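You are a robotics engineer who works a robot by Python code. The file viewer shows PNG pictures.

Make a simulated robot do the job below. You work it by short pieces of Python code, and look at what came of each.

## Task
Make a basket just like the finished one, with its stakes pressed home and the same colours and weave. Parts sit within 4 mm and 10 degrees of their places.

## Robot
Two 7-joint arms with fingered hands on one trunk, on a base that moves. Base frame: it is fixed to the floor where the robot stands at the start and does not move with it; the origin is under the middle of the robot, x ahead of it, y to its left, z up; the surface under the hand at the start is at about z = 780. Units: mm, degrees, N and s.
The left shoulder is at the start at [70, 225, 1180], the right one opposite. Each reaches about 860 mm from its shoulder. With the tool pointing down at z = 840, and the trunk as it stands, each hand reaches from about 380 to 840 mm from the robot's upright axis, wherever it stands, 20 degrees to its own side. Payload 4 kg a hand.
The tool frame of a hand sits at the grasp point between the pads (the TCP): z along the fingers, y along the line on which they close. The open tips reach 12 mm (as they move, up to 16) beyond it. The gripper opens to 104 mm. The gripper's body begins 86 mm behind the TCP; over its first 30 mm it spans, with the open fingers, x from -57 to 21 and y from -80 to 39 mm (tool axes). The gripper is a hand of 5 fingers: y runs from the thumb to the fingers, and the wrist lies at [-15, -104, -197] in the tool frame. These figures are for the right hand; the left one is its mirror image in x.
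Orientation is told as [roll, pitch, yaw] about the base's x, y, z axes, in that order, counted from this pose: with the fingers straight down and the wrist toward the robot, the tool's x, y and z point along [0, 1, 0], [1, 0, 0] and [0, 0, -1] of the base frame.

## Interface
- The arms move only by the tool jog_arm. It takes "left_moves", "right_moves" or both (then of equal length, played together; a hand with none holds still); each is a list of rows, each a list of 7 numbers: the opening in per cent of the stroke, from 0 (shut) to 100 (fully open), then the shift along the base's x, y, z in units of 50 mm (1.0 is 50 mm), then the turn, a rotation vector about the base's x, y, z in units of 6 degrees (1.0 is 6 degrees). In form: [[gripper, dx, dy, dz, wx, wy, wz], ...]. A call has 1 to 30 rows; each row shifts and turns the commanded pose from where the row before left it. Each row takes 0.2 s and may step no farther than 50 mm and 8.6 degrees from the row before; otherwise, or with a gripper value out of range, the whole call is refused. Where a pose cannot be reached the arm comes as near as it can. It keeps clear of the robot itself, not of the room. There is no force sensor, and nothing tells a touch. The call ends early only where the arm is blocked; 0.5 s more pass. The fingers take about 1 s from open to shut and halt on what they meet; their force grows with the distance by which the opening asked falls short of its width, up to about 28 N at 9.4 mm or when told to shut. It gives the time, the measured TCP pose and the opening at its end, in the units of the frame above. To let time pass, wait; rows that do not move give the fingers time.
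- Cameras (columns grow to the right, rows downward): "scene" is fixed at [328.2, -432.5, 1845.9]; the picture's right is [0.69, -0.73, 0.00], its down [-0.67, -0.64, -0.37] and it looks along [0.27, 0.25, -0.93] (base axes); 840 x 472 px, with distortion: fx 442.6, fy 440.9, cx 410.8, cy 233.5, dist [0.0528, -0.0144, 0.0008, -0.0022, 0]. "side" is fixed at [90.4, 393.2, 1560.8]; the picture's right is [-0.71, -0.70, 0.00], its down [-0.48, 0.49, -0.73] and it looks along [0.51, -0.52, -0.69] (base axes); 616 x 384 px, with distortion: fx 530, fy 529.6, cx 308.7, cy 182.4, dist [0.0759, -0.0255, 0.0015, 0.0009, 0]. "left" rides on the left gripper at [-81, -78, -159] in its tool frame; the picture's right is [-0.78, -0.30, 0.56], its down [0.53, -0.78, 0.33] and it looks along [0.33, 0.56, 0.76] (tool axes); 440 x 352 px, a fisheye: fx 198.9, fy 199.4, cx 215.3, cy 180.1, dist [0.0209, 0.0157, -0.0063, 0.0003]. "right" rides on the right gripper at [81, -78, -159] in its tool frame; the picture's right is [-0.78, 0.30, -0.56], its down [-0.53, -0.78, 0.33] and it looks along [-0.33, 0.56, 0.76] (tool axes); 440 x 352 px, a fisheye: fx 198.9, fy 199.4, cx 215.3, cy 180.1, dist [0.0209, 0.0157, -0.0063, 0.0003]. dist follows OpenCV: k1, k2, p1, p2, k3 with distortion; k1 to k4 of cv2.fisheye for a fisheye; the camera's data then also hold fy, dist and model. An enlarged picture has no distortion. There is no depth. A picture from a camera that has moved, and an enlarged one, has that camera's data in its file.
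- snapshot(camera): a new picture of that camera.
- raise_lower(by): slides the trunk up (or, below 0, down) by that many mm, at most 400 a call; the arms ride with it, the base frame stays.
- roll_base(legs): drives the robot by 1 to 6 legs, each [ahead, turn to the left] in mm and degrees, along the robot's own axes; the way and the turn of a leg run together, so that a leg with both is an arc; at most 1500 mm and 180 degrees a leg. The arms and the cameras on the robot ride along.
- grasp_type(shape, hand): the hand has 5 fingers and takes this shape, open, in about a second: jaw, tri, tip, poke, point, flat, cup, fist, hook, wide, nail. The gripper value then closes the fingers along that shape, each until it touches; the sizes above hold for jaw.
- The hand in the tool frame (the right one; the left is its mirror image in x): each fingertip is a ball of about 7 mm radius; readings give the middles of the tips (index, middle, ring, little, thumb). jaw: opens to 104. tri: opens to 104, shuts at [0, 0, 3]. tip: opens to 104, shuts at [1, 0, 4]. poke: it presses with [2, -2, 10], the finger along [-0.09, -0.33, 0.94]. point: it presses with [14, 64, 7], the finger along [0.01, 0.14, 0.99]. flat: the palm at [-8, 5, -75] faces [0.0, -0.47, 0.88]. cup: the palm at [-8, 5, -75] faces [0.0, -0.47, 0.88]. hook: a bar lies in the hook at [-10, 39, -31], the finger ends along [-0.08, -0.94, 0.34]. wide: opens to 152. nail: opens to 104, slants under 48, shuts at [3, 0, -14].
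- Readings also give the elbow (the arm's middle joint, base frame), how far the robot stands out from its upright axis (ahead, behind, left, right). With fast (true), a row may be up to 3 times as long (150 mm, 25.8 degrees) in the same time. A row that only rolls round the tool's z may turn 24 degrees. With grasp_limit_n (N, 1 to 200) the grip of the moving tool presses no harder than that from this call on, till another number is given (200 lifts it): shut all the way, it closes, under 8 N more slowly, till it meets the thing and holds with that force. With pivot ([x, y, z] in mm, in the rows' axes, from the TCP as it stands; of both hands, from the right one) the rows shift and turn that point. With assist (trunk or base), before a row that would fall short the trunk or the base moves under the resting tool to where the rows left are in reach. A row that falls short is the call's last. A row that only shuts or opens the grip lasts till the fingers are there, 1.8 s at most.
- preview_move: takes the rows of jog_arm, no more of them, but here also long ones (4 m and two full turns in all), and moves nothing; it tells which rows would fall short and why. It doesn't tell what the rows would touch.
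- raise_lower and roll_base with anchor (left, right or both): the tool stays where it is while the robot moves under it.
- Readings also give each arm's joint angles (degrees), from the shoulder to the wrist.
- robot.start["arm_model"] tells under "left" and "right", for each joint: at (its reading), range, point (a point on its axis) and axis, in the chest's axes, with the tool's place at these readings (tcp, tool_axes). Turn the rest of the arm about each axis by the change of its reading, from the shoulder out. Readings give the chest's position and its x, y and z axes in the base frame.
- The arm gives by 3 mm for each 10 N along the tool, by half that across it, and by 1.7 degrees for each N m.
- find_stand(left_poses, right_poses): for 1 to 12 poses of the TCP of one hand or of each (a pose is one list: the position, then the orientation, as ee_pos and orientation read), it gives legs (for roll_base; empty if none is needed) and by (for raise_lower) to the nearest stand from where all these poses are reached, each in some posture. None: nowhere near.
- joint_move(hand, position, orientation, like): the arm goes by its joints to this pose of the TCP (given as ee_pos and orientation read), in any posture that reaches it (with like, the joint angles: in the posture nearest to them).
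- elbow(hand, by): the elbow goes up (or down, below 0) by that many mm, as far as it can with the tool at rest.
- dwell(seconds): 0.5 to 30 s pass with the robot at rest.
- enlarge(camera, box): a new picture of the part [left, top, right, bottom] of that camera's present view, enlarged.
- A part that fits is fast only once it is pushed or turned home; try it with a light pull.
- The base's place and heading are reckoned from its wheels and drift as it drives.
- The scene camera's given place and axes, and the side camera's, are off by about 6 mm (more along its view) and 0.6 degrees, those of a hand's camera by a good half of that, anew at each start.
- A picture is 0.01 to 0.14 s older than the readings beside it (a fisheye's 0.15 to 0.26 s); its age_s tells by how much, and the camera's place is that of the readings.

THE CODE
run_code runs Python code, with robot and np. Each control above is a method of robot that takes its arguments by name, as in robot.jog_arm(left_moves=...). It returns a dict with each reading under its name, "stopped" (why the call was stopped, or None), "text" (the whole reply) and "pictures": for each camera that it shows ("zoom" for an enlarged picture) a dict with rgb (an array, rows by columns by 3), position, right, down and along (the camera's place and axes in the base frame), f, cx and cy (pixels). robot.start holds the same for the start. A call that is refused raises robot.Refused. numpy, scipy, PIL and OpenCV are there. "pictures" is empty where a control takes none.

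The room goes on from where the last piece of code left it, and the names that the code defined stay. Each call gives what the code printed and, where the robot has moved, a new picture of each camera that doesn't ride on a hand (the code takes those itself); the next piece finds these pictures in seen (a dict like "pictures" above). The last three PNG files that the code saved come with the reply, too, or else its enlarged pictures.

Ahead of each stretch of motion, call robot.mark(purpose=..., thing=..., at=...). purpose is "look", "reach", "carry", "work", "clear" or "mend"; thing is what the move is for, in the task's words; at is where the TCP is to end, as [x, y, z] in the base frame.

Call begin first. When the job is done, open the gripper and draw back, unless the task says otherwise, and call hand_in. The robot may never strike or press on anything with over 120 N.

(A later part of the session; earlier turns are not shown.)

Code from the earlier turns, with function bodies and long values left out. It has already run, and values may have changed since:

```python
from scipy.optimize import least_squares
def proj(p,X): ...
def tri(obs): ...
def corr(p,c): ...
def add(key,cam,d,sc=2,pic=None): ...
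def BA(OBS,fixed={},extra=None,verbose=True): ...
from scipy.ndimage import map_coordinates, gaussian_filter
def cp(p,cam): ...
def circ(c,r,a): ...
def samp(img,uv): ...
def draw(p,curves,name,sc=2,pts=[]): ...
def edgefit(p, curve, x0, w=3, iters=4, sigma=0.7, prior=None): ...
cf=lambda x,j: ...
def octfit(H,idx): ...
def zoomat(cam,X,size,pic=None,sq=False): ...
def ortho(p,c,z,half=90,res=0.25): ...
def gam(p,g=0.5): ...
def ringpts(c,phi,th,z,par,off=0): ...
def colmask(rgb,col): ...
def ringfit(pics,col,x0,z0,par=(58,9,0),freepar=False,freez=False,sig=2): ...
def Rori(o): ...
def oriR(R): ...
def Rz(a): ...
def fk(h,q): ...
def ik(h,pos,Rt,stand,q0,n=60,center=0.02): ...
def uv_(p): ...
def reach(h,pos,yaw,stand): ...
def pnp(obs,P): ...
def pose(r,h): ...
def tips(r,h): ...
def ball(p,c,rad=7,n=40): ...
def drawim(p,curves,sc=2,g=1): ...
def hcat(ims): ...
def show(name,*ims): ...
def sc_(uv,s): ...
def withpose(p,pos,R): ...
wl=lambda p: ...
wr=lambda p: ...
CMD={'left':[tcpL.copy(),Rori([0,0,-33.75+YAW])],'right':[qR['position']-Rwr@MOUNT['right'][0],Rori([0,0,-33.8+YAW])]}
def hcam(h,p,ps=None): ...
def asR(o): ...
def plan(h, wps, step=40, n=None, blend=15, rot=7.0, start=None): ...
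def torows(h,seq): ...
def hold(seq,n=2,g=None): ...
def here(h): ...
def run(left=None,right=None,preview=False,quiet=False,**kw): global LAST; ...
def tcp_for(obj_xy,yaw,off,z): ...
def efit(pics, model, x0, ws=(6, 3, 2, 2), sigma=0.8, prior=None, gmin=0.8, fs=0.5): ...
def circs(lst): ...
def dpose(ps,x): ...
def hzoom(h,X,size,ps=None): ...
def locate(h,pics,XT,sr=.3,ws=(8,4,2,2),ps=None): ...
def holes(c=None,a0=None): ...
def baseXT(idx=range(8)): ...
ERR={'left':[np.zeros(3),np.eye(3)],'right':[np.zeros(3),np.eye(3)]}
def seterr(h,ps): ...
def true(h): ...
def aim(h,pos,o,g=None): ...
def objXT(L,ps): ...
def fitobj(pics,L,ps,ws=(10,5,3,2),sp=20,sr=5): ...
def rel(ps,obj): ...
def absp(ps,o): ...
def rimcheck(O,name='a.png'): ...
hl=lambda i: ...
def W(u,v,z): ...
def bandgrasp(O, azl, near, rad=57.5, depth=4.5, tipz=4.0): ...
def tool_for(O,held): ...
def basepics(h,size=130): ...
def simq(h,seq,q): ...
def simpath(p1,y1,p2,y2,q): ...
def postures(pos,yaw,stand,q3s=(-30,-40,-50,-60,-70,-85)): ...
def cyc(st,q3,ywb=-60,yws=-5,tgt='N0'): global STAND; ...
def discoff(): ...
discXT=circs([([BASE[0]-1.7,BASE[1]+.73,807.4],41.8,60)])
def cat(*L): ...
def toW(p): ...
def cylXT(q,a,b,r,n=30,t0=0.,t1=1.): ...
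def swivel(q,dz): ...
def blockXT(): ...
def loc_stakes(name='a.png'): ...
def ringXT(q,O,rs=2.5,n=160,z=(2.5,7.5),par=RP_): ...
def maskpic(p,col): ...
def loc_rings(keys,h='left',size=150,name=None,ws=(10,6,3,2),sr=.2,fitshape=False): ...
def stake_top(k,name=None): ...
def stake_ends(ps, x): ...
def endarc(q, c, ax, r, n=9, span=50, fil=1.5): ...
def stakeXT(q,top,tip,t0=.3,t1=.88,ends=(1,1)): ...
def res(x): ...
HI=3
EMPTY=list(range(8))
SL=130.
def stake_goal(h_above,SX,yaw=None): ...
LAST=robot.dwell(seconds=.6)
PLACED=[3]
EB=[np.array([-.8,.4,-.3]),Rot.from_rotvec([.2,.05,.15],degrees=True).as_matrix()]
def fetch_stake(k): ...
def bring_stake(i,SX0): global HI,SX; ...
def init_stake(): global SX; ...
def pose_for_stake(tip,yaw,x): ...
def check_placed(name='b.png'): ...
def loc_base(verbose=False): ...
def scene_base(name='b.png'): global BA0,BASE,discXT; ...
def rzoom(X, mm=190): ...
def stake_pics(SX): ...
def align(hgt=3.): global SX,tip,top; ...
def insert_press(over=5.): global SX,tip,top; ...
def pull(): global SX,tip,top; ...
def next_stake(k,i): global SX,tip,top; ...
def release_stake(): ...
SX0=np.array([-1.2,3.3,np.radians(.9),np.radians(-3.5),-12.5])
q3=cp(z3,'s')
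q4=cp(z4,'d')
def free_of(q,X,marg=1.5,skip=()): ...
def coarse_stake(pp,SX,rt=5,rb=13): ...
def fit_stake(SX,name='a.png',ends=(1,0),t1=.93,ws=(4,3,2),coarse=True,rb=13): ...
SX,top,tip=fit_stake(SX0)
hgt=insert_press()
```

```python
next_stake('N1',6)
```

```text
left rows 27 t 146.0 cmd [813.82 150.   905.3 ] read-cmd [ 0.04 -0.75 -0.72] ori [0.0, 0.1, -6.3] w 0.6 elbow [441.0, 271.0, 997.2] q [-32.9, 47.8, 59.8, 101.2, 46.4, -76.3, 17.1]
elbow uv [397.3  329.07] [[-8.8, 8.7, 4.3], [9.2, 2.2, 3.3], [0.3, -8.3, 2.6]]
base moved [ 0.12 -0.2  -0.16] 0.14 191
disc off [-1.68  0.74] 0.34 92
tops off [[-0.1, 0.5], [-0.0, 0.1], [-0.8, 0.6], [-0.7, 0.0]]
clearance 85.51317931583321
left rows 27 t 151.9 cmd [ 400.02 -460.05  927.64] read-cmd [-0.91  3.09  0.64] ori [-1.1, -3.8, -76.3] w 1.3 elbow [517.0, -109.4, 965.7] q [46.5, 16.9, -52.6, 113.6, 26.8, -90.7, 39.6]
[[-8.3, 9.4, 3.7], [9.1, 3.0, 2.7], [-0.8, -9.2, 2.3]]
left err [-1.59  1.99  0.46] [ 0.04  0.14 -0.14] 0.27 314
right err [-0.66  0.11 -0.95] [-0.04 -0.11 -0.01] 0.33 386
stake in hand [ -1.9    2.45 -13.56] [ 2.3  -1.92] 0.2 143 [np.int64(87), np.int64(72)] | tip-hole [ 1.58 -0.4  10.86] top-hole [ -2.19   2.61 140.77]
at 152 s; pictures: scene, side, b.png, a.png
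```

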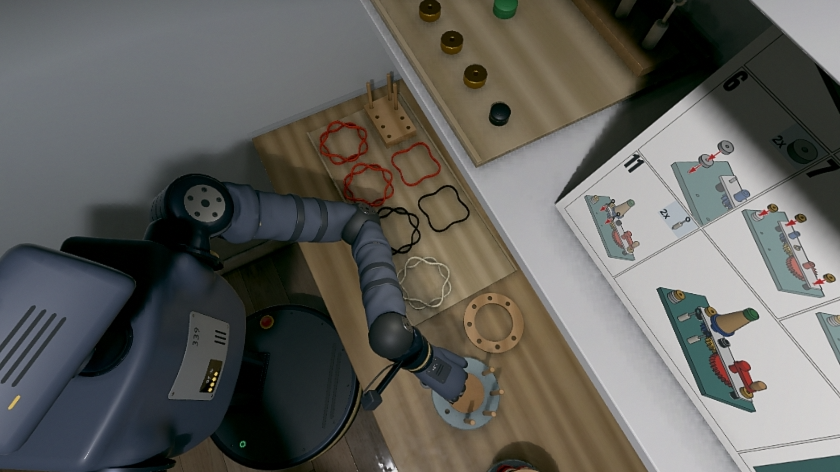

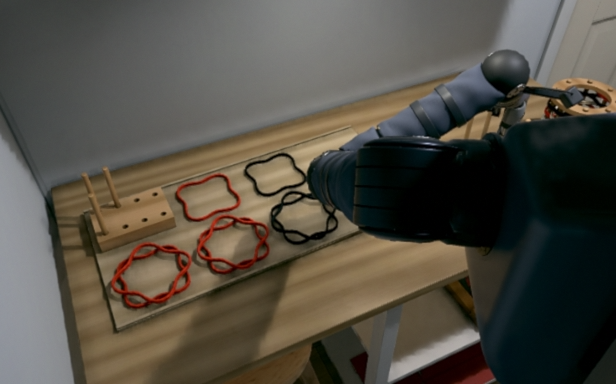

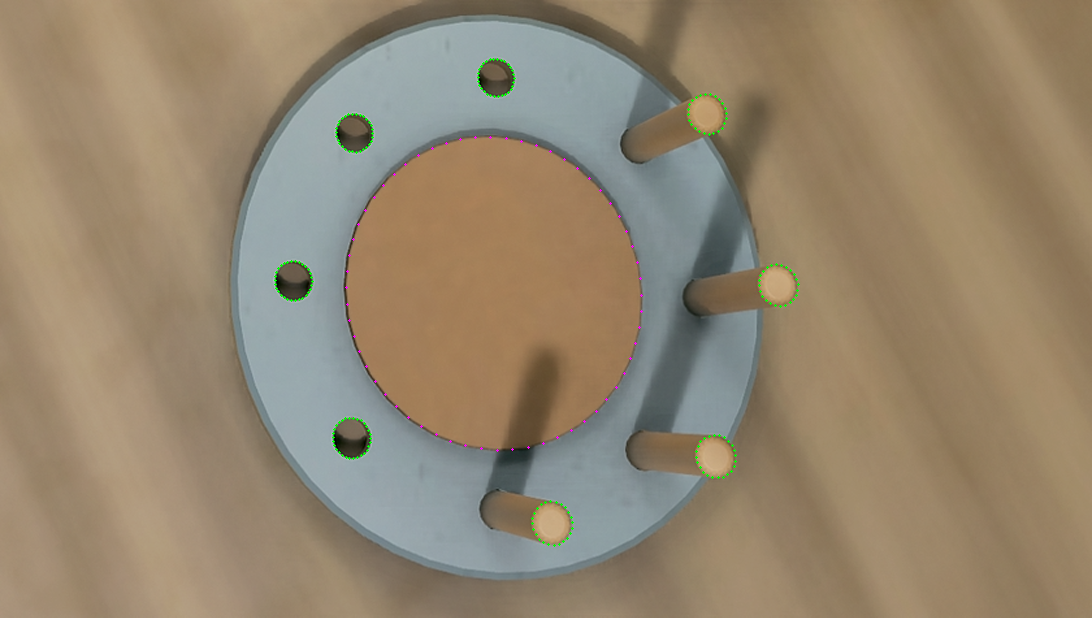

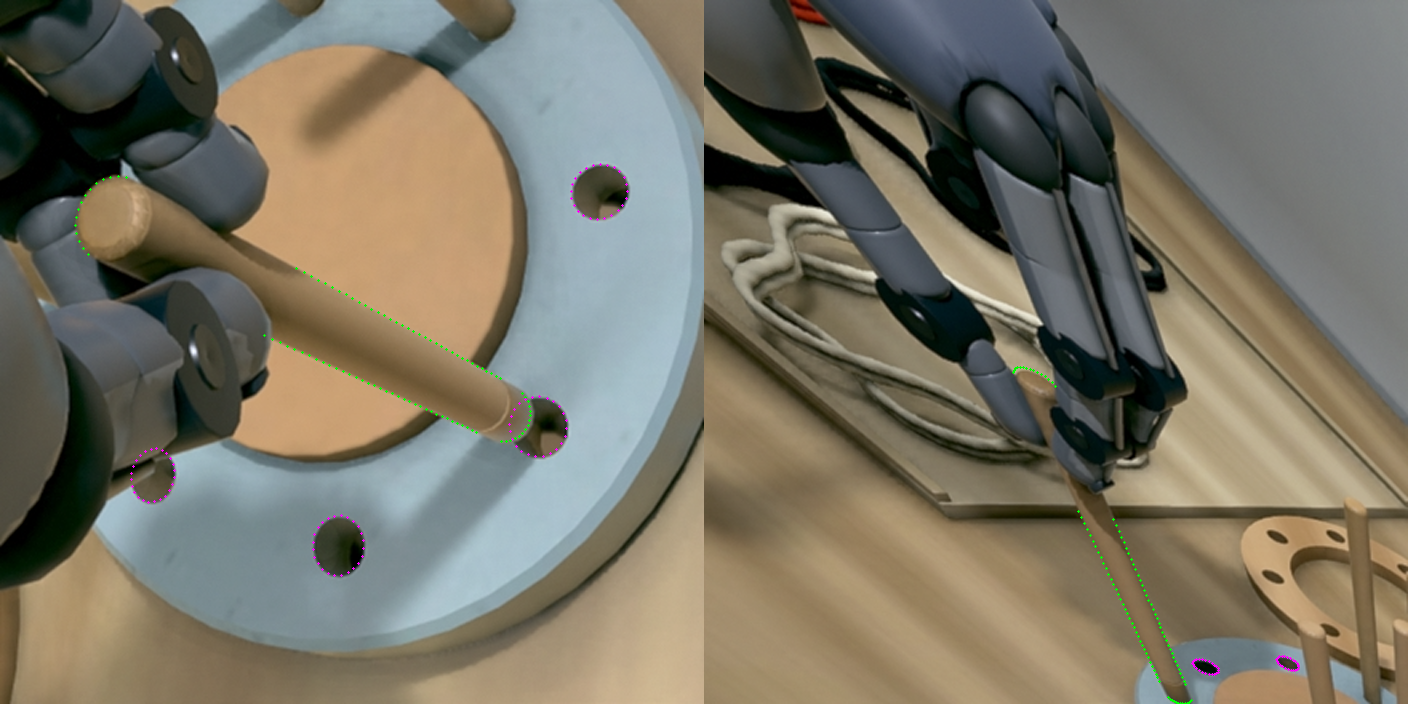

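```python
align()
```

```text
stake in hand [ -1.64   2.76 -12.96] [ 2.18 -2.05] 0.18 153 [np.int64(87), np.int64(72)] | tip-hole [ 1.21 -0.23  2.36] top-hole [  1.06  -0.93 132.36]
at 153 s; pictures: scene, side, a.png
```

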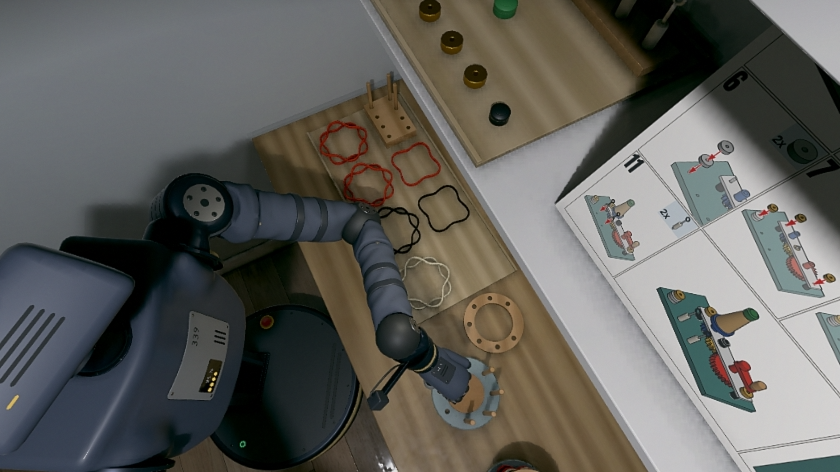

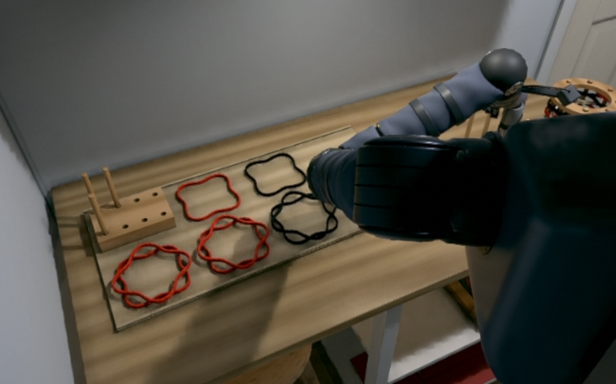

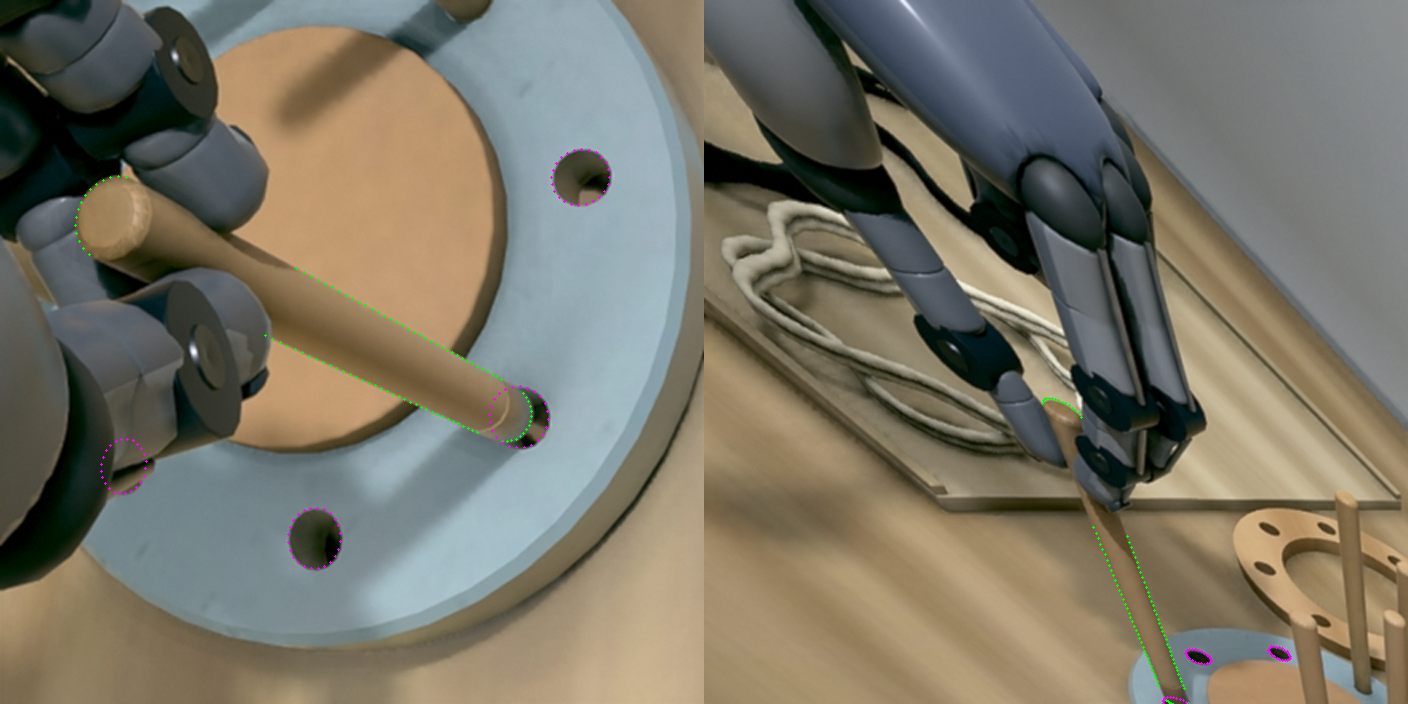

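```python
hgt=insert_press(); print('top above base',hgt)
if hgt<117.2: print('after pull',pull())
```

```text
pressed: arm gives [-0.86  0.58  2.73]
stake in hand [ -0.95   6.5  -18.13] [ 1.31 -2.99] 0.19 151 [np.int64(87), np.int64(72)] | tip-hole [ -0.52  -3.18 -11.39] top-hole [  1.87  -5.17 118.57]
top above base 118.57346121533237
at 155 s; pictures: scene, side, b.png
```

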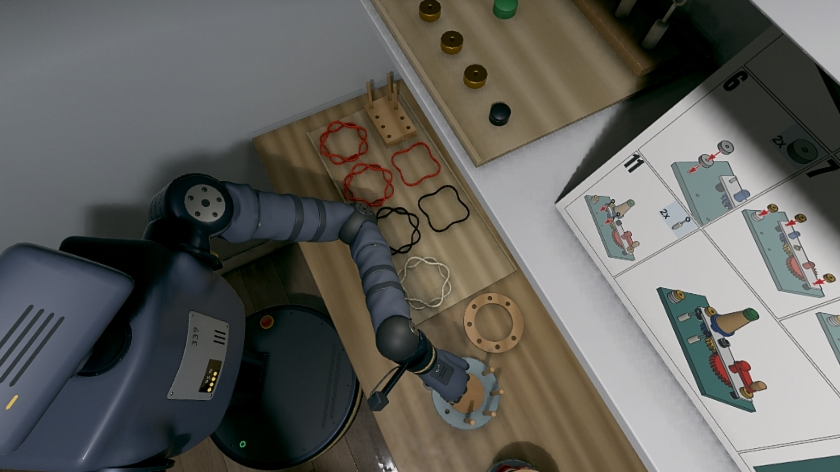

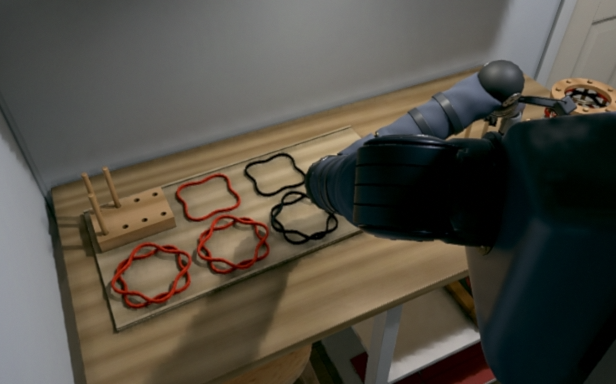

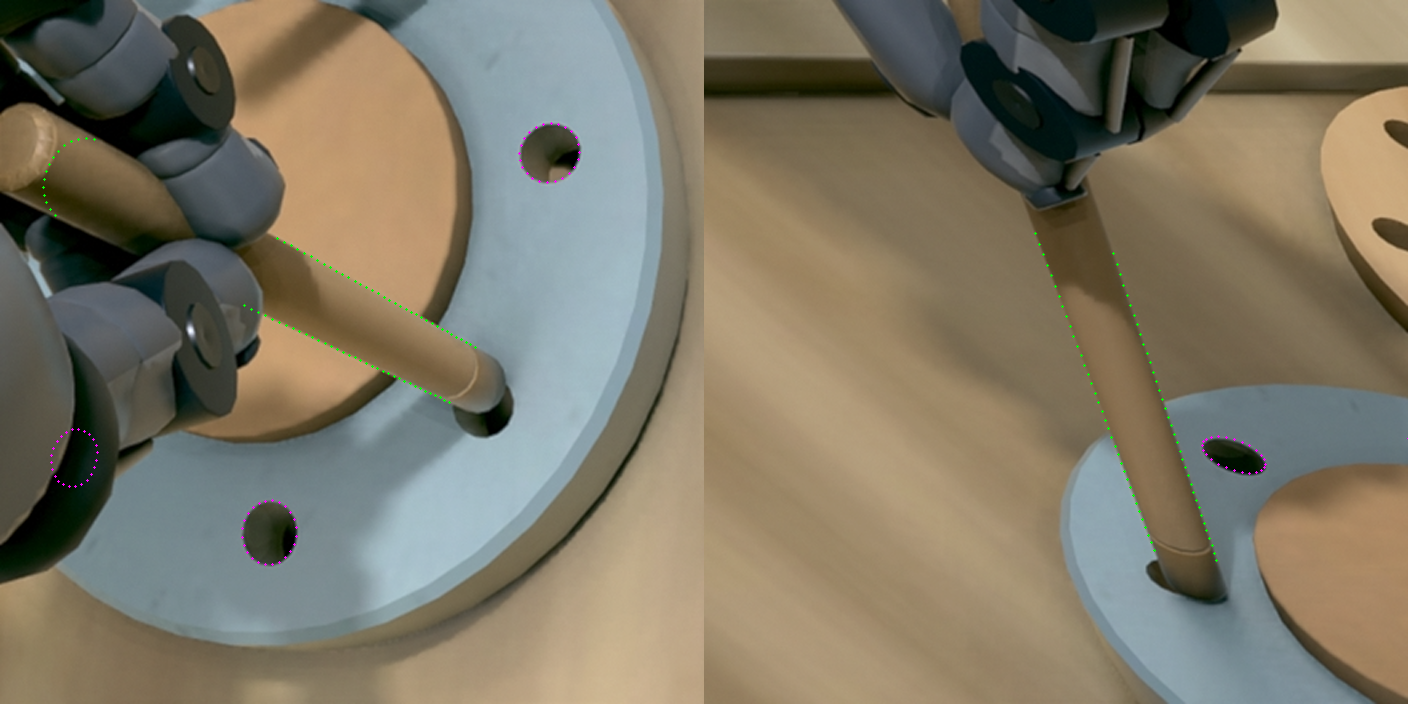

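```python
EMPTY.append(6); loc_base(True)
SXa=np.array([-1,6.,np.radians(1.3),np.radians(-3),-29.])
SX,top,tip=fit_stake(SXa,ends=(1,1),rb=6)
print(LAST['left_fingertips'], LAST['left_width'])
z=hzoom('right',holes()[HI]+[0,0,5],30,true('right')); z2=hzoom('left',holes()[HI]+[0,0,5],50,true('left')); qq=[hcam('right',z,true('right')),hcam('left',z2,true('left'))]
show('c.png',*[drawim(c,[stakeXT(c,top,tip,.33,.95,(1,1))[0],baseXT(EMPTY)[0]],1.5) for c in qq])
```

```text
left err [-0.99  0.69  2.75] [ 0.08 -0.06 -0.16] 0.26 272
right err [-0.96 -0.08 -0.32] [-0.02 -0.05 -0.  ] 0.3 373
stake in hand [ -0.75   6.77 -29.34] [ 1.17 -3.2 ] 0.25 172 [np.int64(102), np.int64(87)] | tip-hole [-0.45 -3.26 -0.12] top-hole [  2.3   -5.52 129.84]
[[-8.6, 7.2, 2.5], [9.5, 1.0, 1.6], [25.3, -4.4, -64.5], [37.1, -4.9, -69.4], [-0.6, -4.6, 0.1]] 1.6
at 155 s; pictures: a.png, c.png
```

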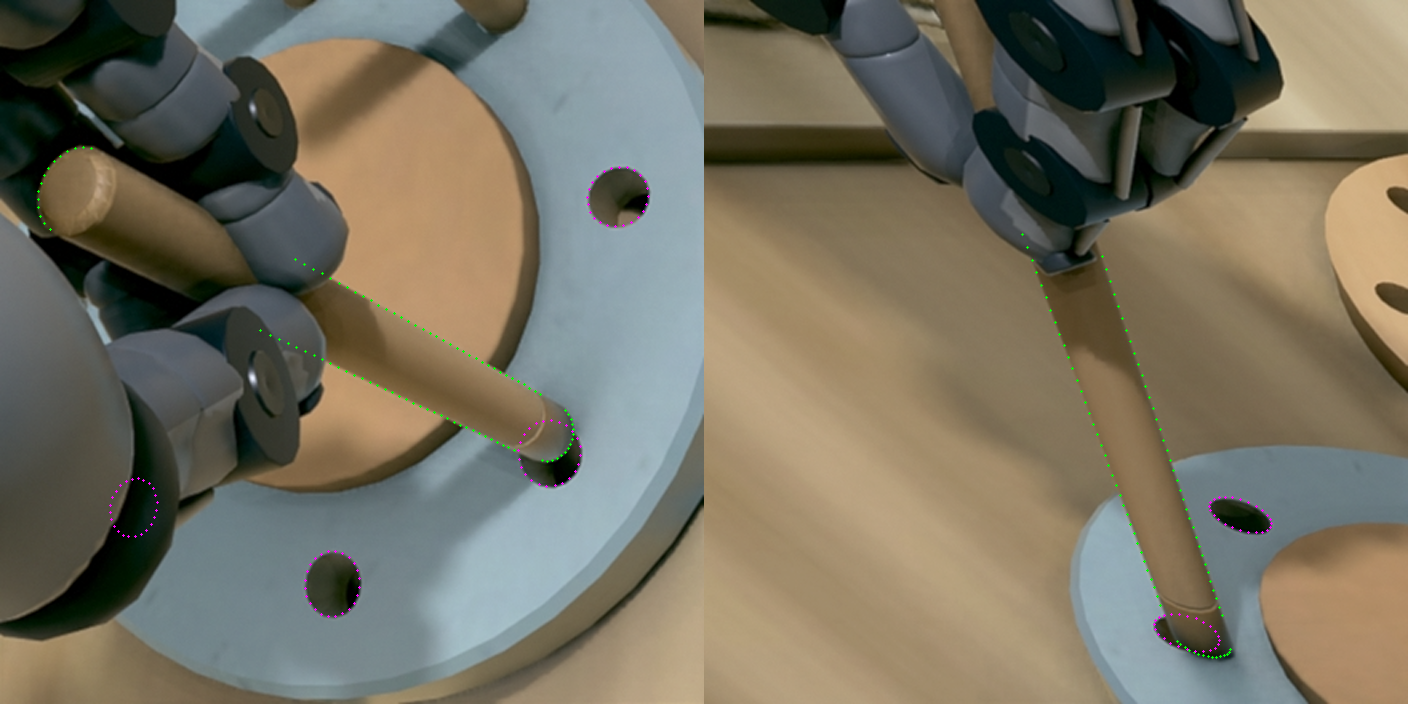

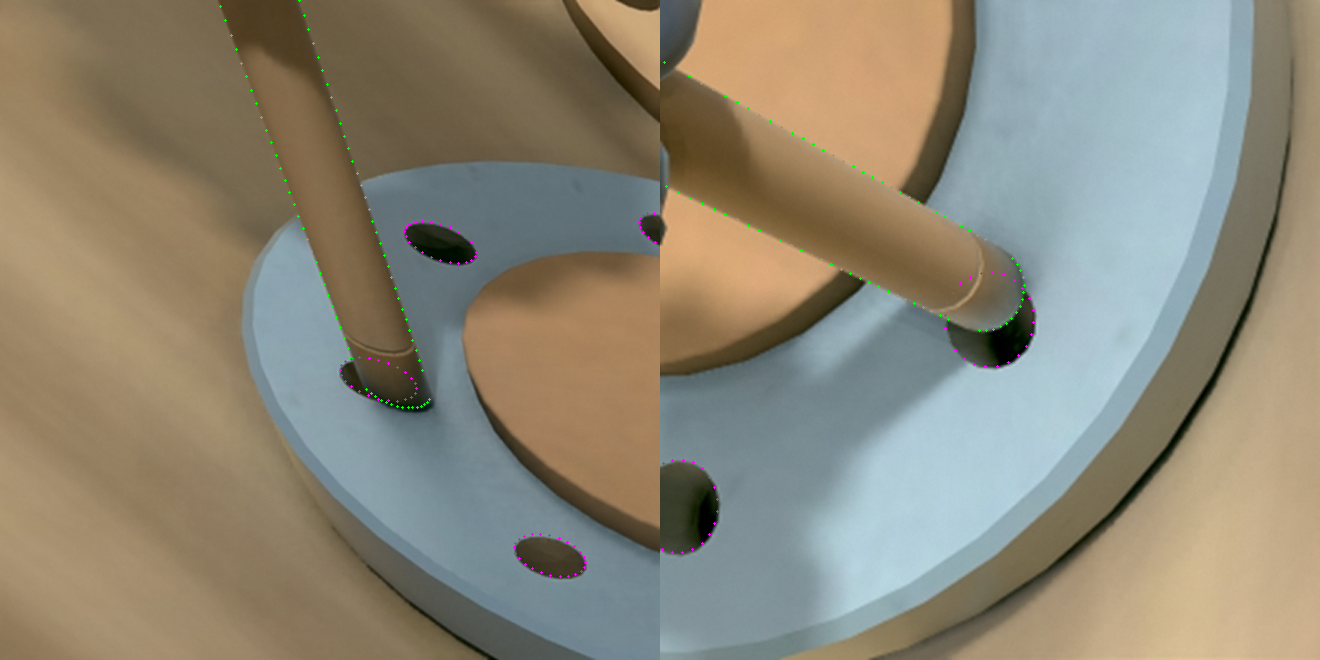

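```python
p0,R0_=CMD['left']; ERR['left'][0]=ERR['left'][0]*[1,1,0]+[0,0,.3]
gp,gR=stake_goal(3.,SX); g=aim('left',gp,gR)
robot.mark(purpose='mend',thing='stake',at=list(gp))
s=[(p0+[0,0,3.],R0_,0.),(p0+[0,0,5.5],R0_,0.)]; s+=plan('left',[g],n=2,start=s[-1]); print(g[0]-p0)
r=run(hold(s,4)); print(r['left_fingertips'])
loc_base(True); SX,top,tip=fit_stake(SX,ends=(1,1),rb=6)
```

```text
[-1.67  5.    5.47]
left rows 8 t 156.4 cmd [ 398.93 -457.11  904.  ] read-cmd [ 0.39 -0.36  1.38] ori [-1.4, -2.9, -76.1] w 1.5 elbow [516.3, -100.4, 959.1] q [44.4, 17.9, -54.1, 112.4, 25.7, -87.5, 39.8]
[[-8.6, 7.2, 2.5], [9.5, 1.0, 1.6], [25.3, -4.4, -64.5], [37.1, -4.9, -69.4], [-0.6, -4.6, 0.1]]
left err [-0.69  0.77  0.25] [ 0.32  0.24 -0.16] 0.24 267
right err [-0.81  0.02 -0.56] [-0.08 -0.12  0.  ] 0.31 380
stake in hand [ -0.91   6.9  -29.16] [ 1.64 -3.14] 0.24 167 [np.int64(102), np.int64(87)] | tip-hole [0.47 0.43 2.74] top-hole [  0.07  -0.23 132.74]
at 156 s; pictures: scene, side, a.png
```

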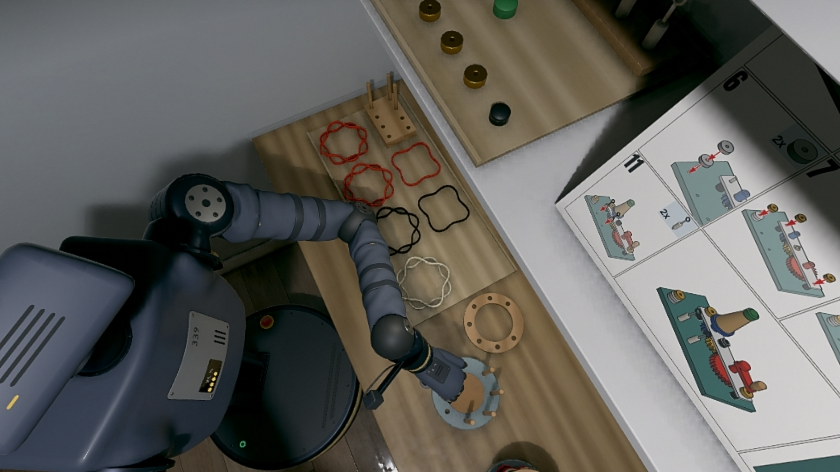

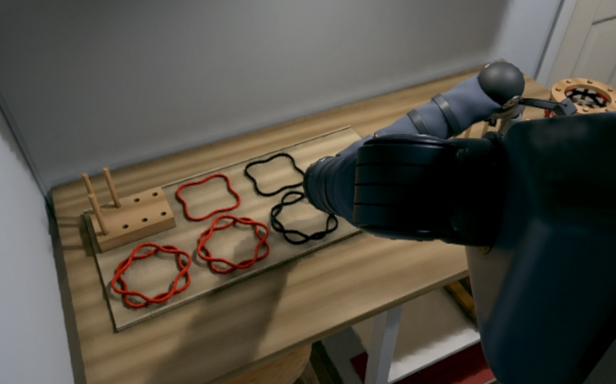

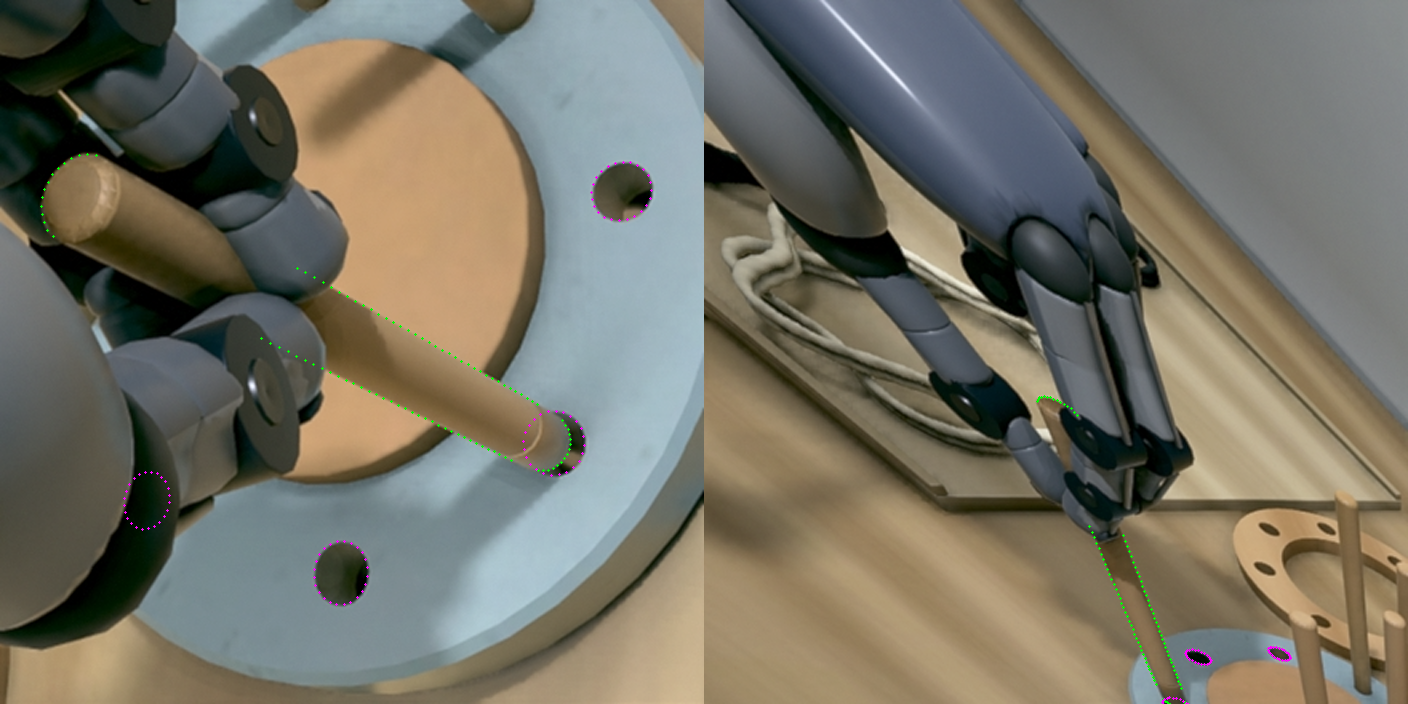

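```python
def enter():
    global SX,top,tip
    p0,R0_=CMD['left']; e=tip-holes()[HI]; d=np.r_[-e[:2]*.8,0]
    assert np.linalg.norm(e[:2])<2.2 and np.linalg.norm((top-tip)[:2])<2.5,(e,top-tip)
    robot.mark(purpose='work',thing='stake',at=list(p0+d+[0,0,-e[2]-19]))
    steps=([-(e[2]-4)] if e[2]>5.5 else [])+[-e[2]+1.5,-e[2]-.5,-e[2]-3,-e[2]-3,-e[2]-3]
    run([(p0+d+[0,0,dz],R0_,0.) for dz in steps],quiet=True)
    loc_base(); SX,top,tip=fit_stake(SX,t1=.9,rb=5,name='a.png')
    return tip[2]-801.1
def press(over=5.):
    global SX,top,tip
    p0,R0_=CMD['left']; e=tip-holes()[HI]; zs=-e[2]-14
    robot.mark(purpose='work',thing='stake',at=list(p0+[0,0,zs-over]))
    run([(p0+[0,0,dz],R0_,0.) for dz in [zs*.35,zs+2,zs-2,zs-over,zs-over,zs-over]],quiet=True)
    if HI in EMPTY: EMPTY.remove(HI)
    loc_base(); print('pressed: arm gives',ERR['left'][0])
    SX,top,tip=fit_stake(SX+[0,0,0,0,-1],t1=.85,name='b.png',rb=6)
    return top[2]-801.1
def seat():
    d=enter(); print('tip depth',d)
    if d<-1.7:
        h=press(); print('top above base',h)
        if h<117.2: print('after pull',pull())
seat()
```

```text
stake in hand [ -0.98   6.83 -29.45] [ 1.87 -2.93] 0.16 151 [np.int64(87), np.int64(72)] | tip-hole [ 0.19  0.07 -2.34] top-hole [ -0.87  -0.29 127.65]
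tip depth -2.3435583708371723
pressed: arm gives [-0.45  0.69  3.87]
stake in hand [ -1.12   6.39 -31.7 ] [ 1.66 -3.16] 0.19 146 [np.int64(87), np.int64(72)] | tip-hole [  0.13   0.17 -13.48] top-hole [ -0.46  -0.14 116.52]
top above base 116.51667840702908
left err [ 1.19 -0.7   3.51] [0.93 1.75 0.24] 0.52 164
pulled: arm gives [ 1.19 -0.7   3.51]
stake in hand [ -2.71   4.9  -34.01] [ 2.37 -1.66] 0.29 146 [np.int64(87), np.int64(72)] | tip-hole [-1.02 -0.93 -4.55] top-hole [ -0.44  -0.17 125.44]
after pull 125.44161629807627
at 160 s; pictures: scene, side, a.png, b.png, c.png
```

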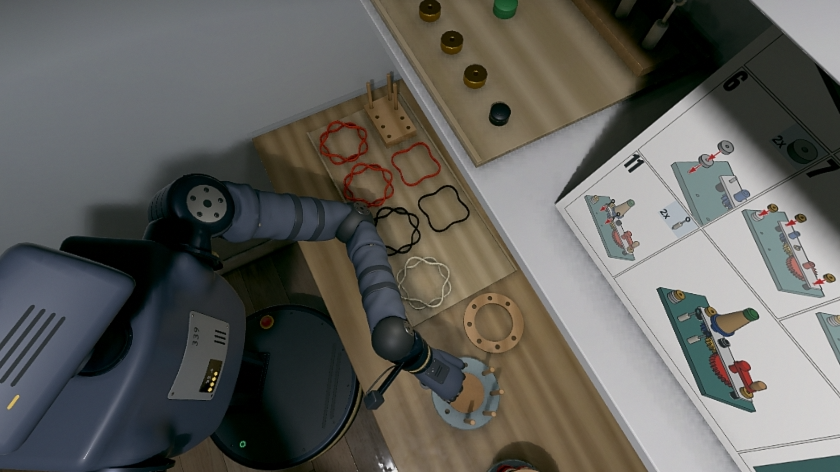

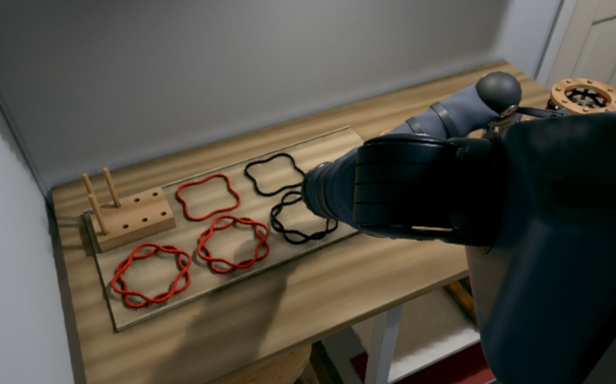

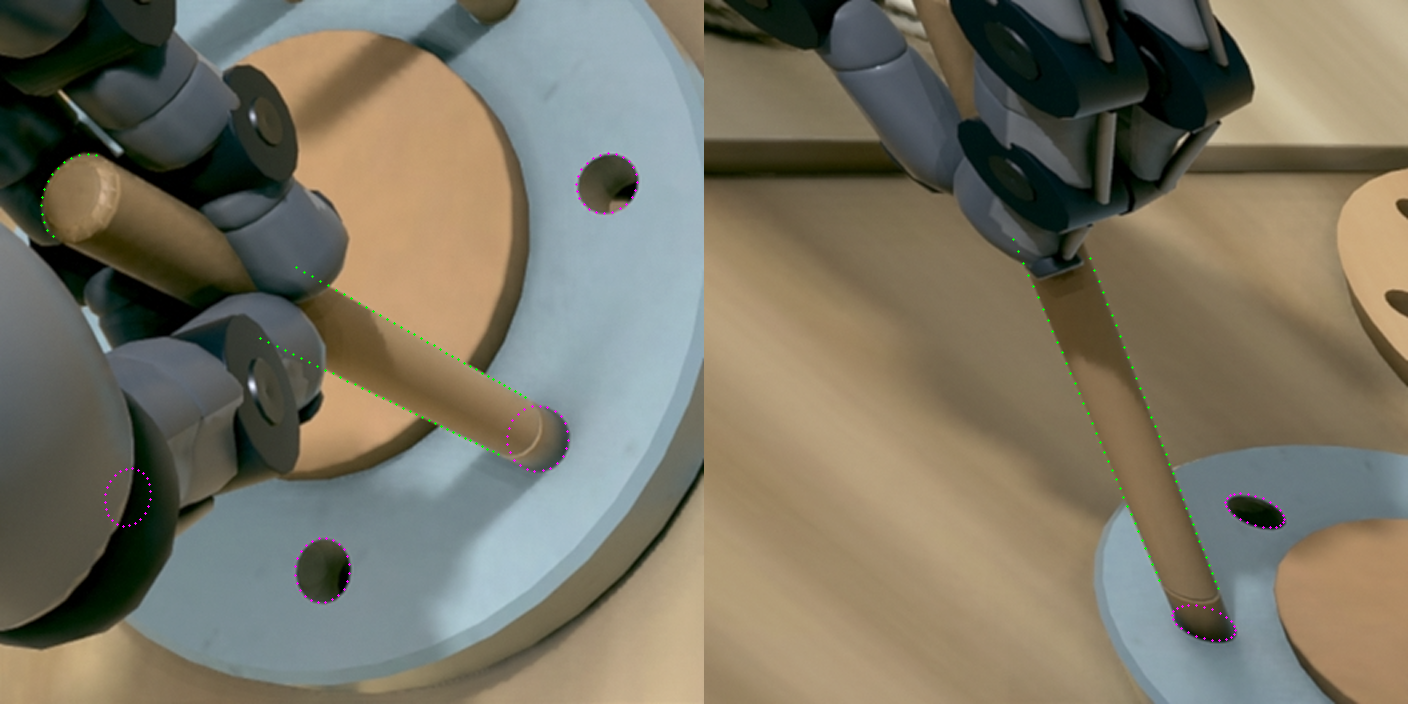

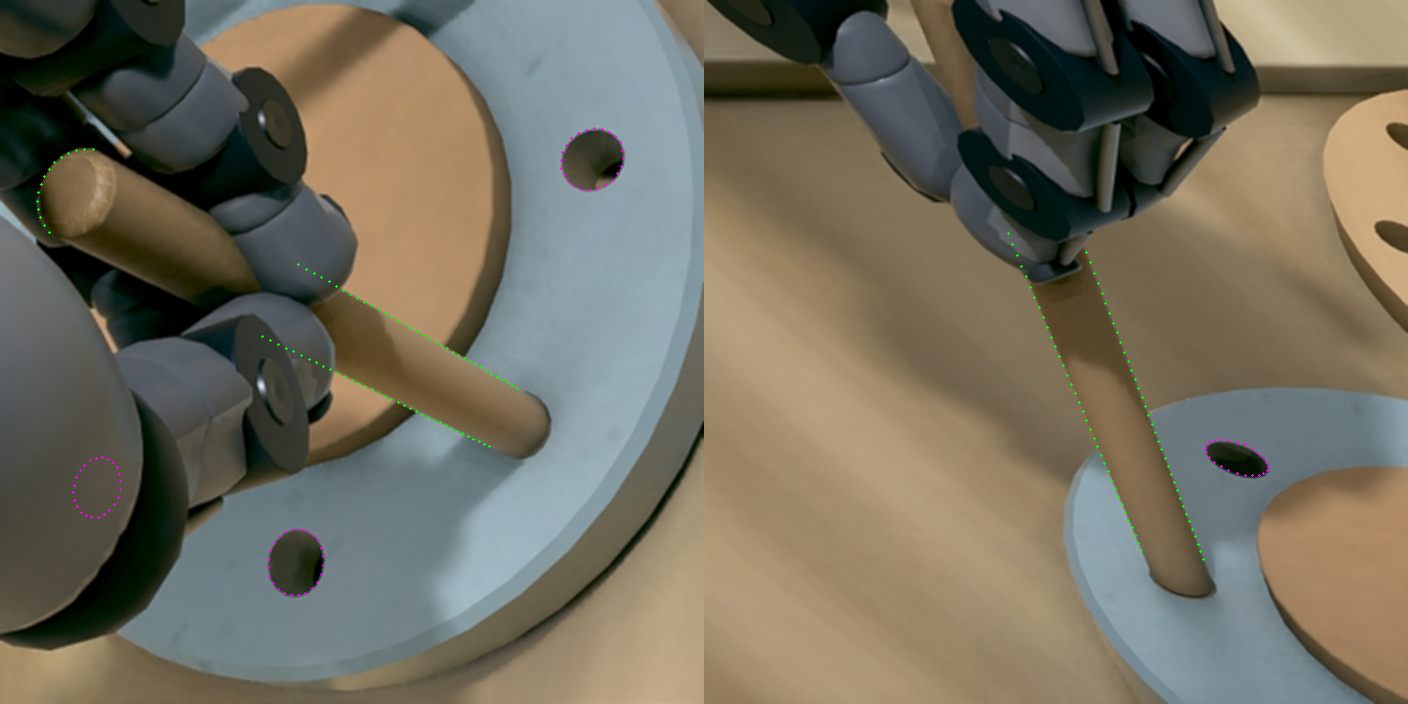

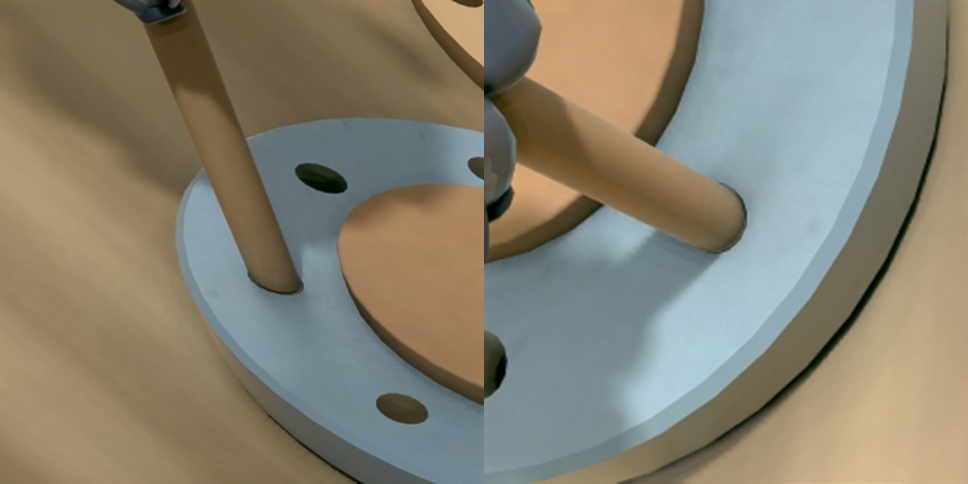

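```python
ERR['left']=[np.array([-.5,.6,-2.]),EB[1].copy()]
loc_base(True); SX,top,tip=fit_stake(np.array([-1.1,6.4,np.radians(1.7),np.radians(-3.1),-30.]),t1=.85,rb=5)
print(toW(LAST['left_ee_pos'])-CMD['left'][0])
```

```text
left err [-0.46  1.24 -1.96] [ 0.54  0.31 -0.17] 0.25 225
right err [-0.81 -0.44 -0.63] [-0.03 -0.09  0.  ] 0.33 354
stake in hand [ -1.06   6.93 -33.25] [ 1.51 -2.66] 0.21 140 [np.int64(87), np.int64(72)] | tip-hole [  0.04   0.05 -10.74] top-hole [ -0.18  -0.   119.26]
[-0.36  1.17 -0.89]
at 160 s; pictures: a.png
```

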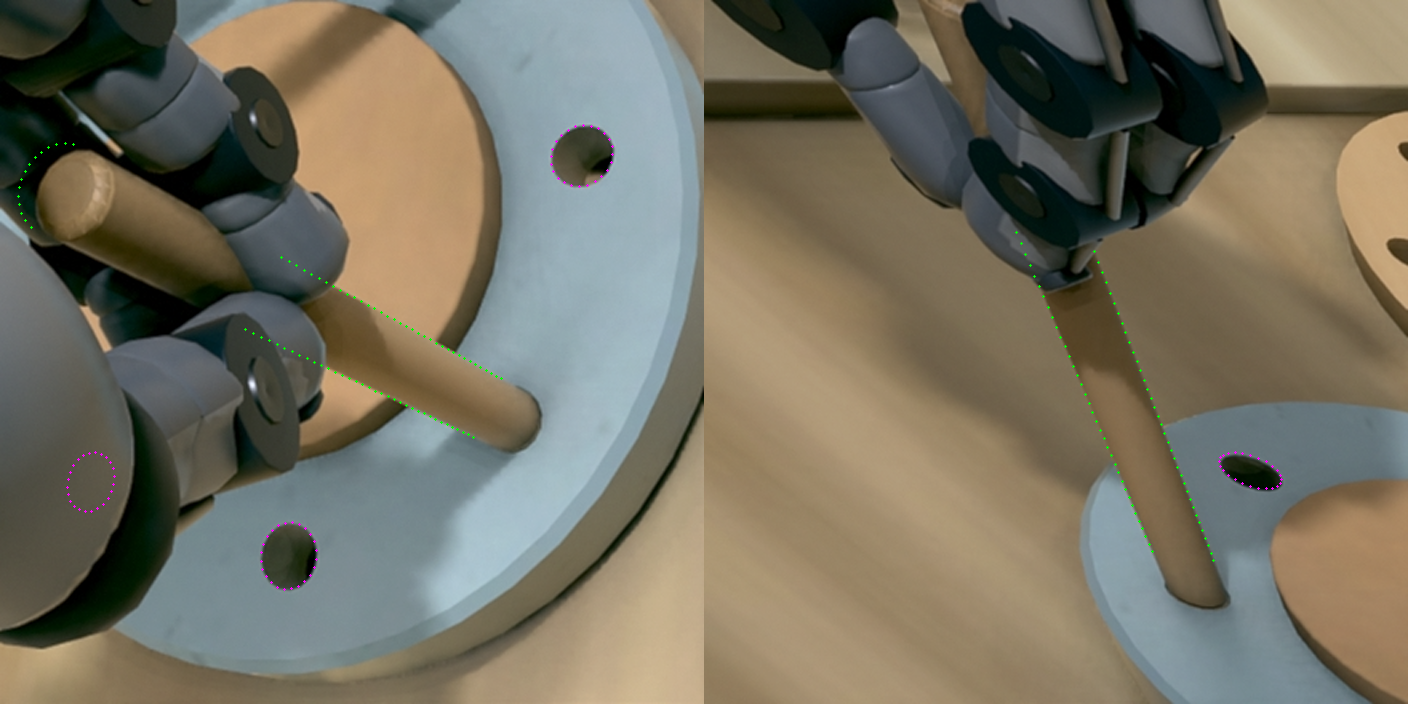

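```python
def top_height(i,cams=('left','right'),name='c.png'):
    ims=[]; out=[]
    for h in cams:
        X=holes()[i]+[0,0,115.5]; z=hzoom(h,X,36 if h=='left' else 22,true(h)); q=hcam(h,z,true(h))
        x,e,n=efit([q],lambda x,j:(q,*endarc(q,holes()[i]+[0,0,x[0]],np.array([0,0,1.]),4.95,21,60)),[115.5],(14,8,4)); out.append((round(x[0],1),e,n))
        ims.append(drawim(q,[endarc(q,holes()[i]+[0,0,x[0]],np.array([0,0,1.]),4.95,21,60)[0]],1.2))
    if name: show(name,*ims)
    return out
print(top_height(6))
```

```text
[(np.float64(116.2), 0.53, 21), (np.float64(115.8), 0.36, 14)]
at 160 s; pictures: c.png
```

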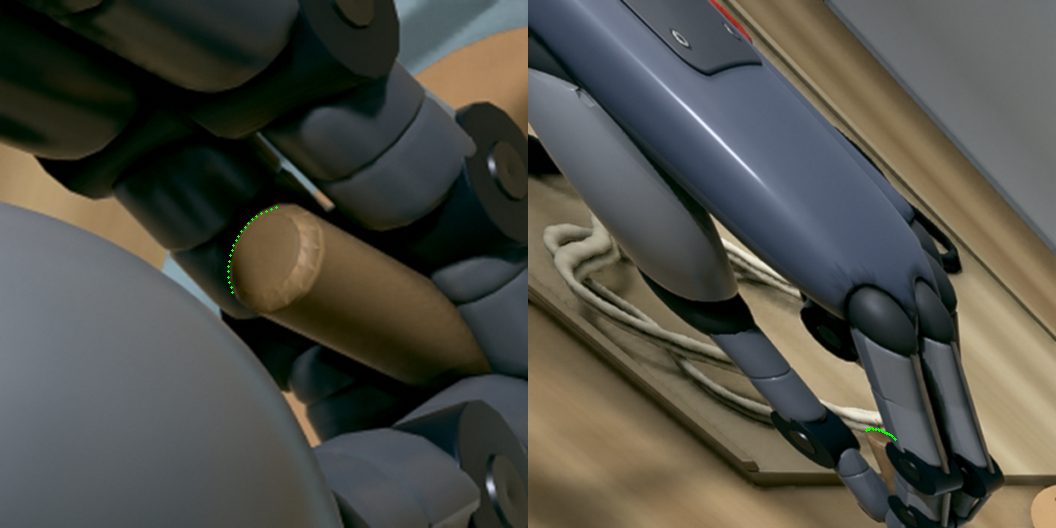

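```python
def release_stake():
    p0,R0_=CMD['left']; up=max(940-p0[2],30)
    robot.mark(purpose='clear',thing='stake',at=list(p0+[0,0,up]))
    g=17. if up<42 else 24.
    run([(p0+[0,0,-2.],R0_,g),(p0+[0,0,up*.35],R0_,g),(p0+[0,0,up],R0_,max(g,20.))],quiet=True)
def pull():
    global SX,top,tip
    p0,R0_=CMD['left']; up=max(ERR['left'][0][2]+.6,0)+2.6; robot.mark(purpose='work',thing='stake',at=list(p0+[0,0,up]))
    run([(p0+[0,0,dz],R0_,0.) for dz in (up*.6,up,up,up)],quiet=True)
    ERR['left'][0]=ERR['left'][0]*[1,1,0]+[0,0,-1.5]
    loc_base(); print('pulled: arm gives',ERR['left'][0])
    SX,top,tip=fit_stake(SX+[0,0,0,0,1.5],t1=.85,name=None,rb=5)
    z=hzoom('right',holes()[HI]+[0,0,5],30,true('right')); z2=hzoom('left',holes()[HI]+[0,0,5],50,true('left')); show('c.png',drawim(z,[],1.1),drawim(z2,[],1.1))
    return top[2]-801.1
print(CMD['left'][0])
next_stake('F1',5)
```

```text
[ 398.56 -457.45  888.67]
left rows 27 t 167.7 cmd [870.75 131.44 905.3 ] read-cmd [-0.52  0.45  1.28] ori [0.0, 0.2, -6.1] w 0.0 elbow [488.6, 251.9, 1021.0] q [-25.0, 56.7, 50.1, 88.5, 47.0, -72.0, 17.7]
elbow uv [394.76 380.3 ] [[-8.4, 10.0, 4.3], [8.8, 6.5, 3.9], [1.0, -7.3, 2.9]]
base moved [-1.37 -1.52  1.61] 0.18 172
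disc off [-1.79  1.01] 0.3 87
tops off [[0.0, 0.1], [-0.1, 0.0], [-0.9, 0.5], [-0.8, -0.0], [-0.1, -0.1]]
clearance 38.63744083744117
left rows 29 t 173.7 cmd [ 378.77 -503.03  927.64] read-cmd [ 0.73 -0.83  1.14] ori [-1.1, -3.6, -76.3] w 0.0 elbow [501.1, -149.2, 978.5] q [50.2, 10.0, -55.4, 104.2, 25.2, -88.5, 40.2]
[[-10.1, 9.6, 4.5], [8.8, 6.5, 3.9], [0.2, -5.6, 2.3]]
left err [-0.57 -0.19  0.87] [ 0.05  0.17 -0.26] 0.24 320
right err [-0.56 -0.1  -1.44] [ 0.06 -0.08 -0.01] 0.31 348
stake in hand [ -1.64   5.7  -11.54] [ 2.32 -4.46] 0.18 144 [np.int64(87), np.int64(72)] | tip-hole [ 2.41 -0.75  9.44] top-hole [  0.12  -3.32 139.4 ]
at 174 s; pictures: scene, side, b.png, a.png
```

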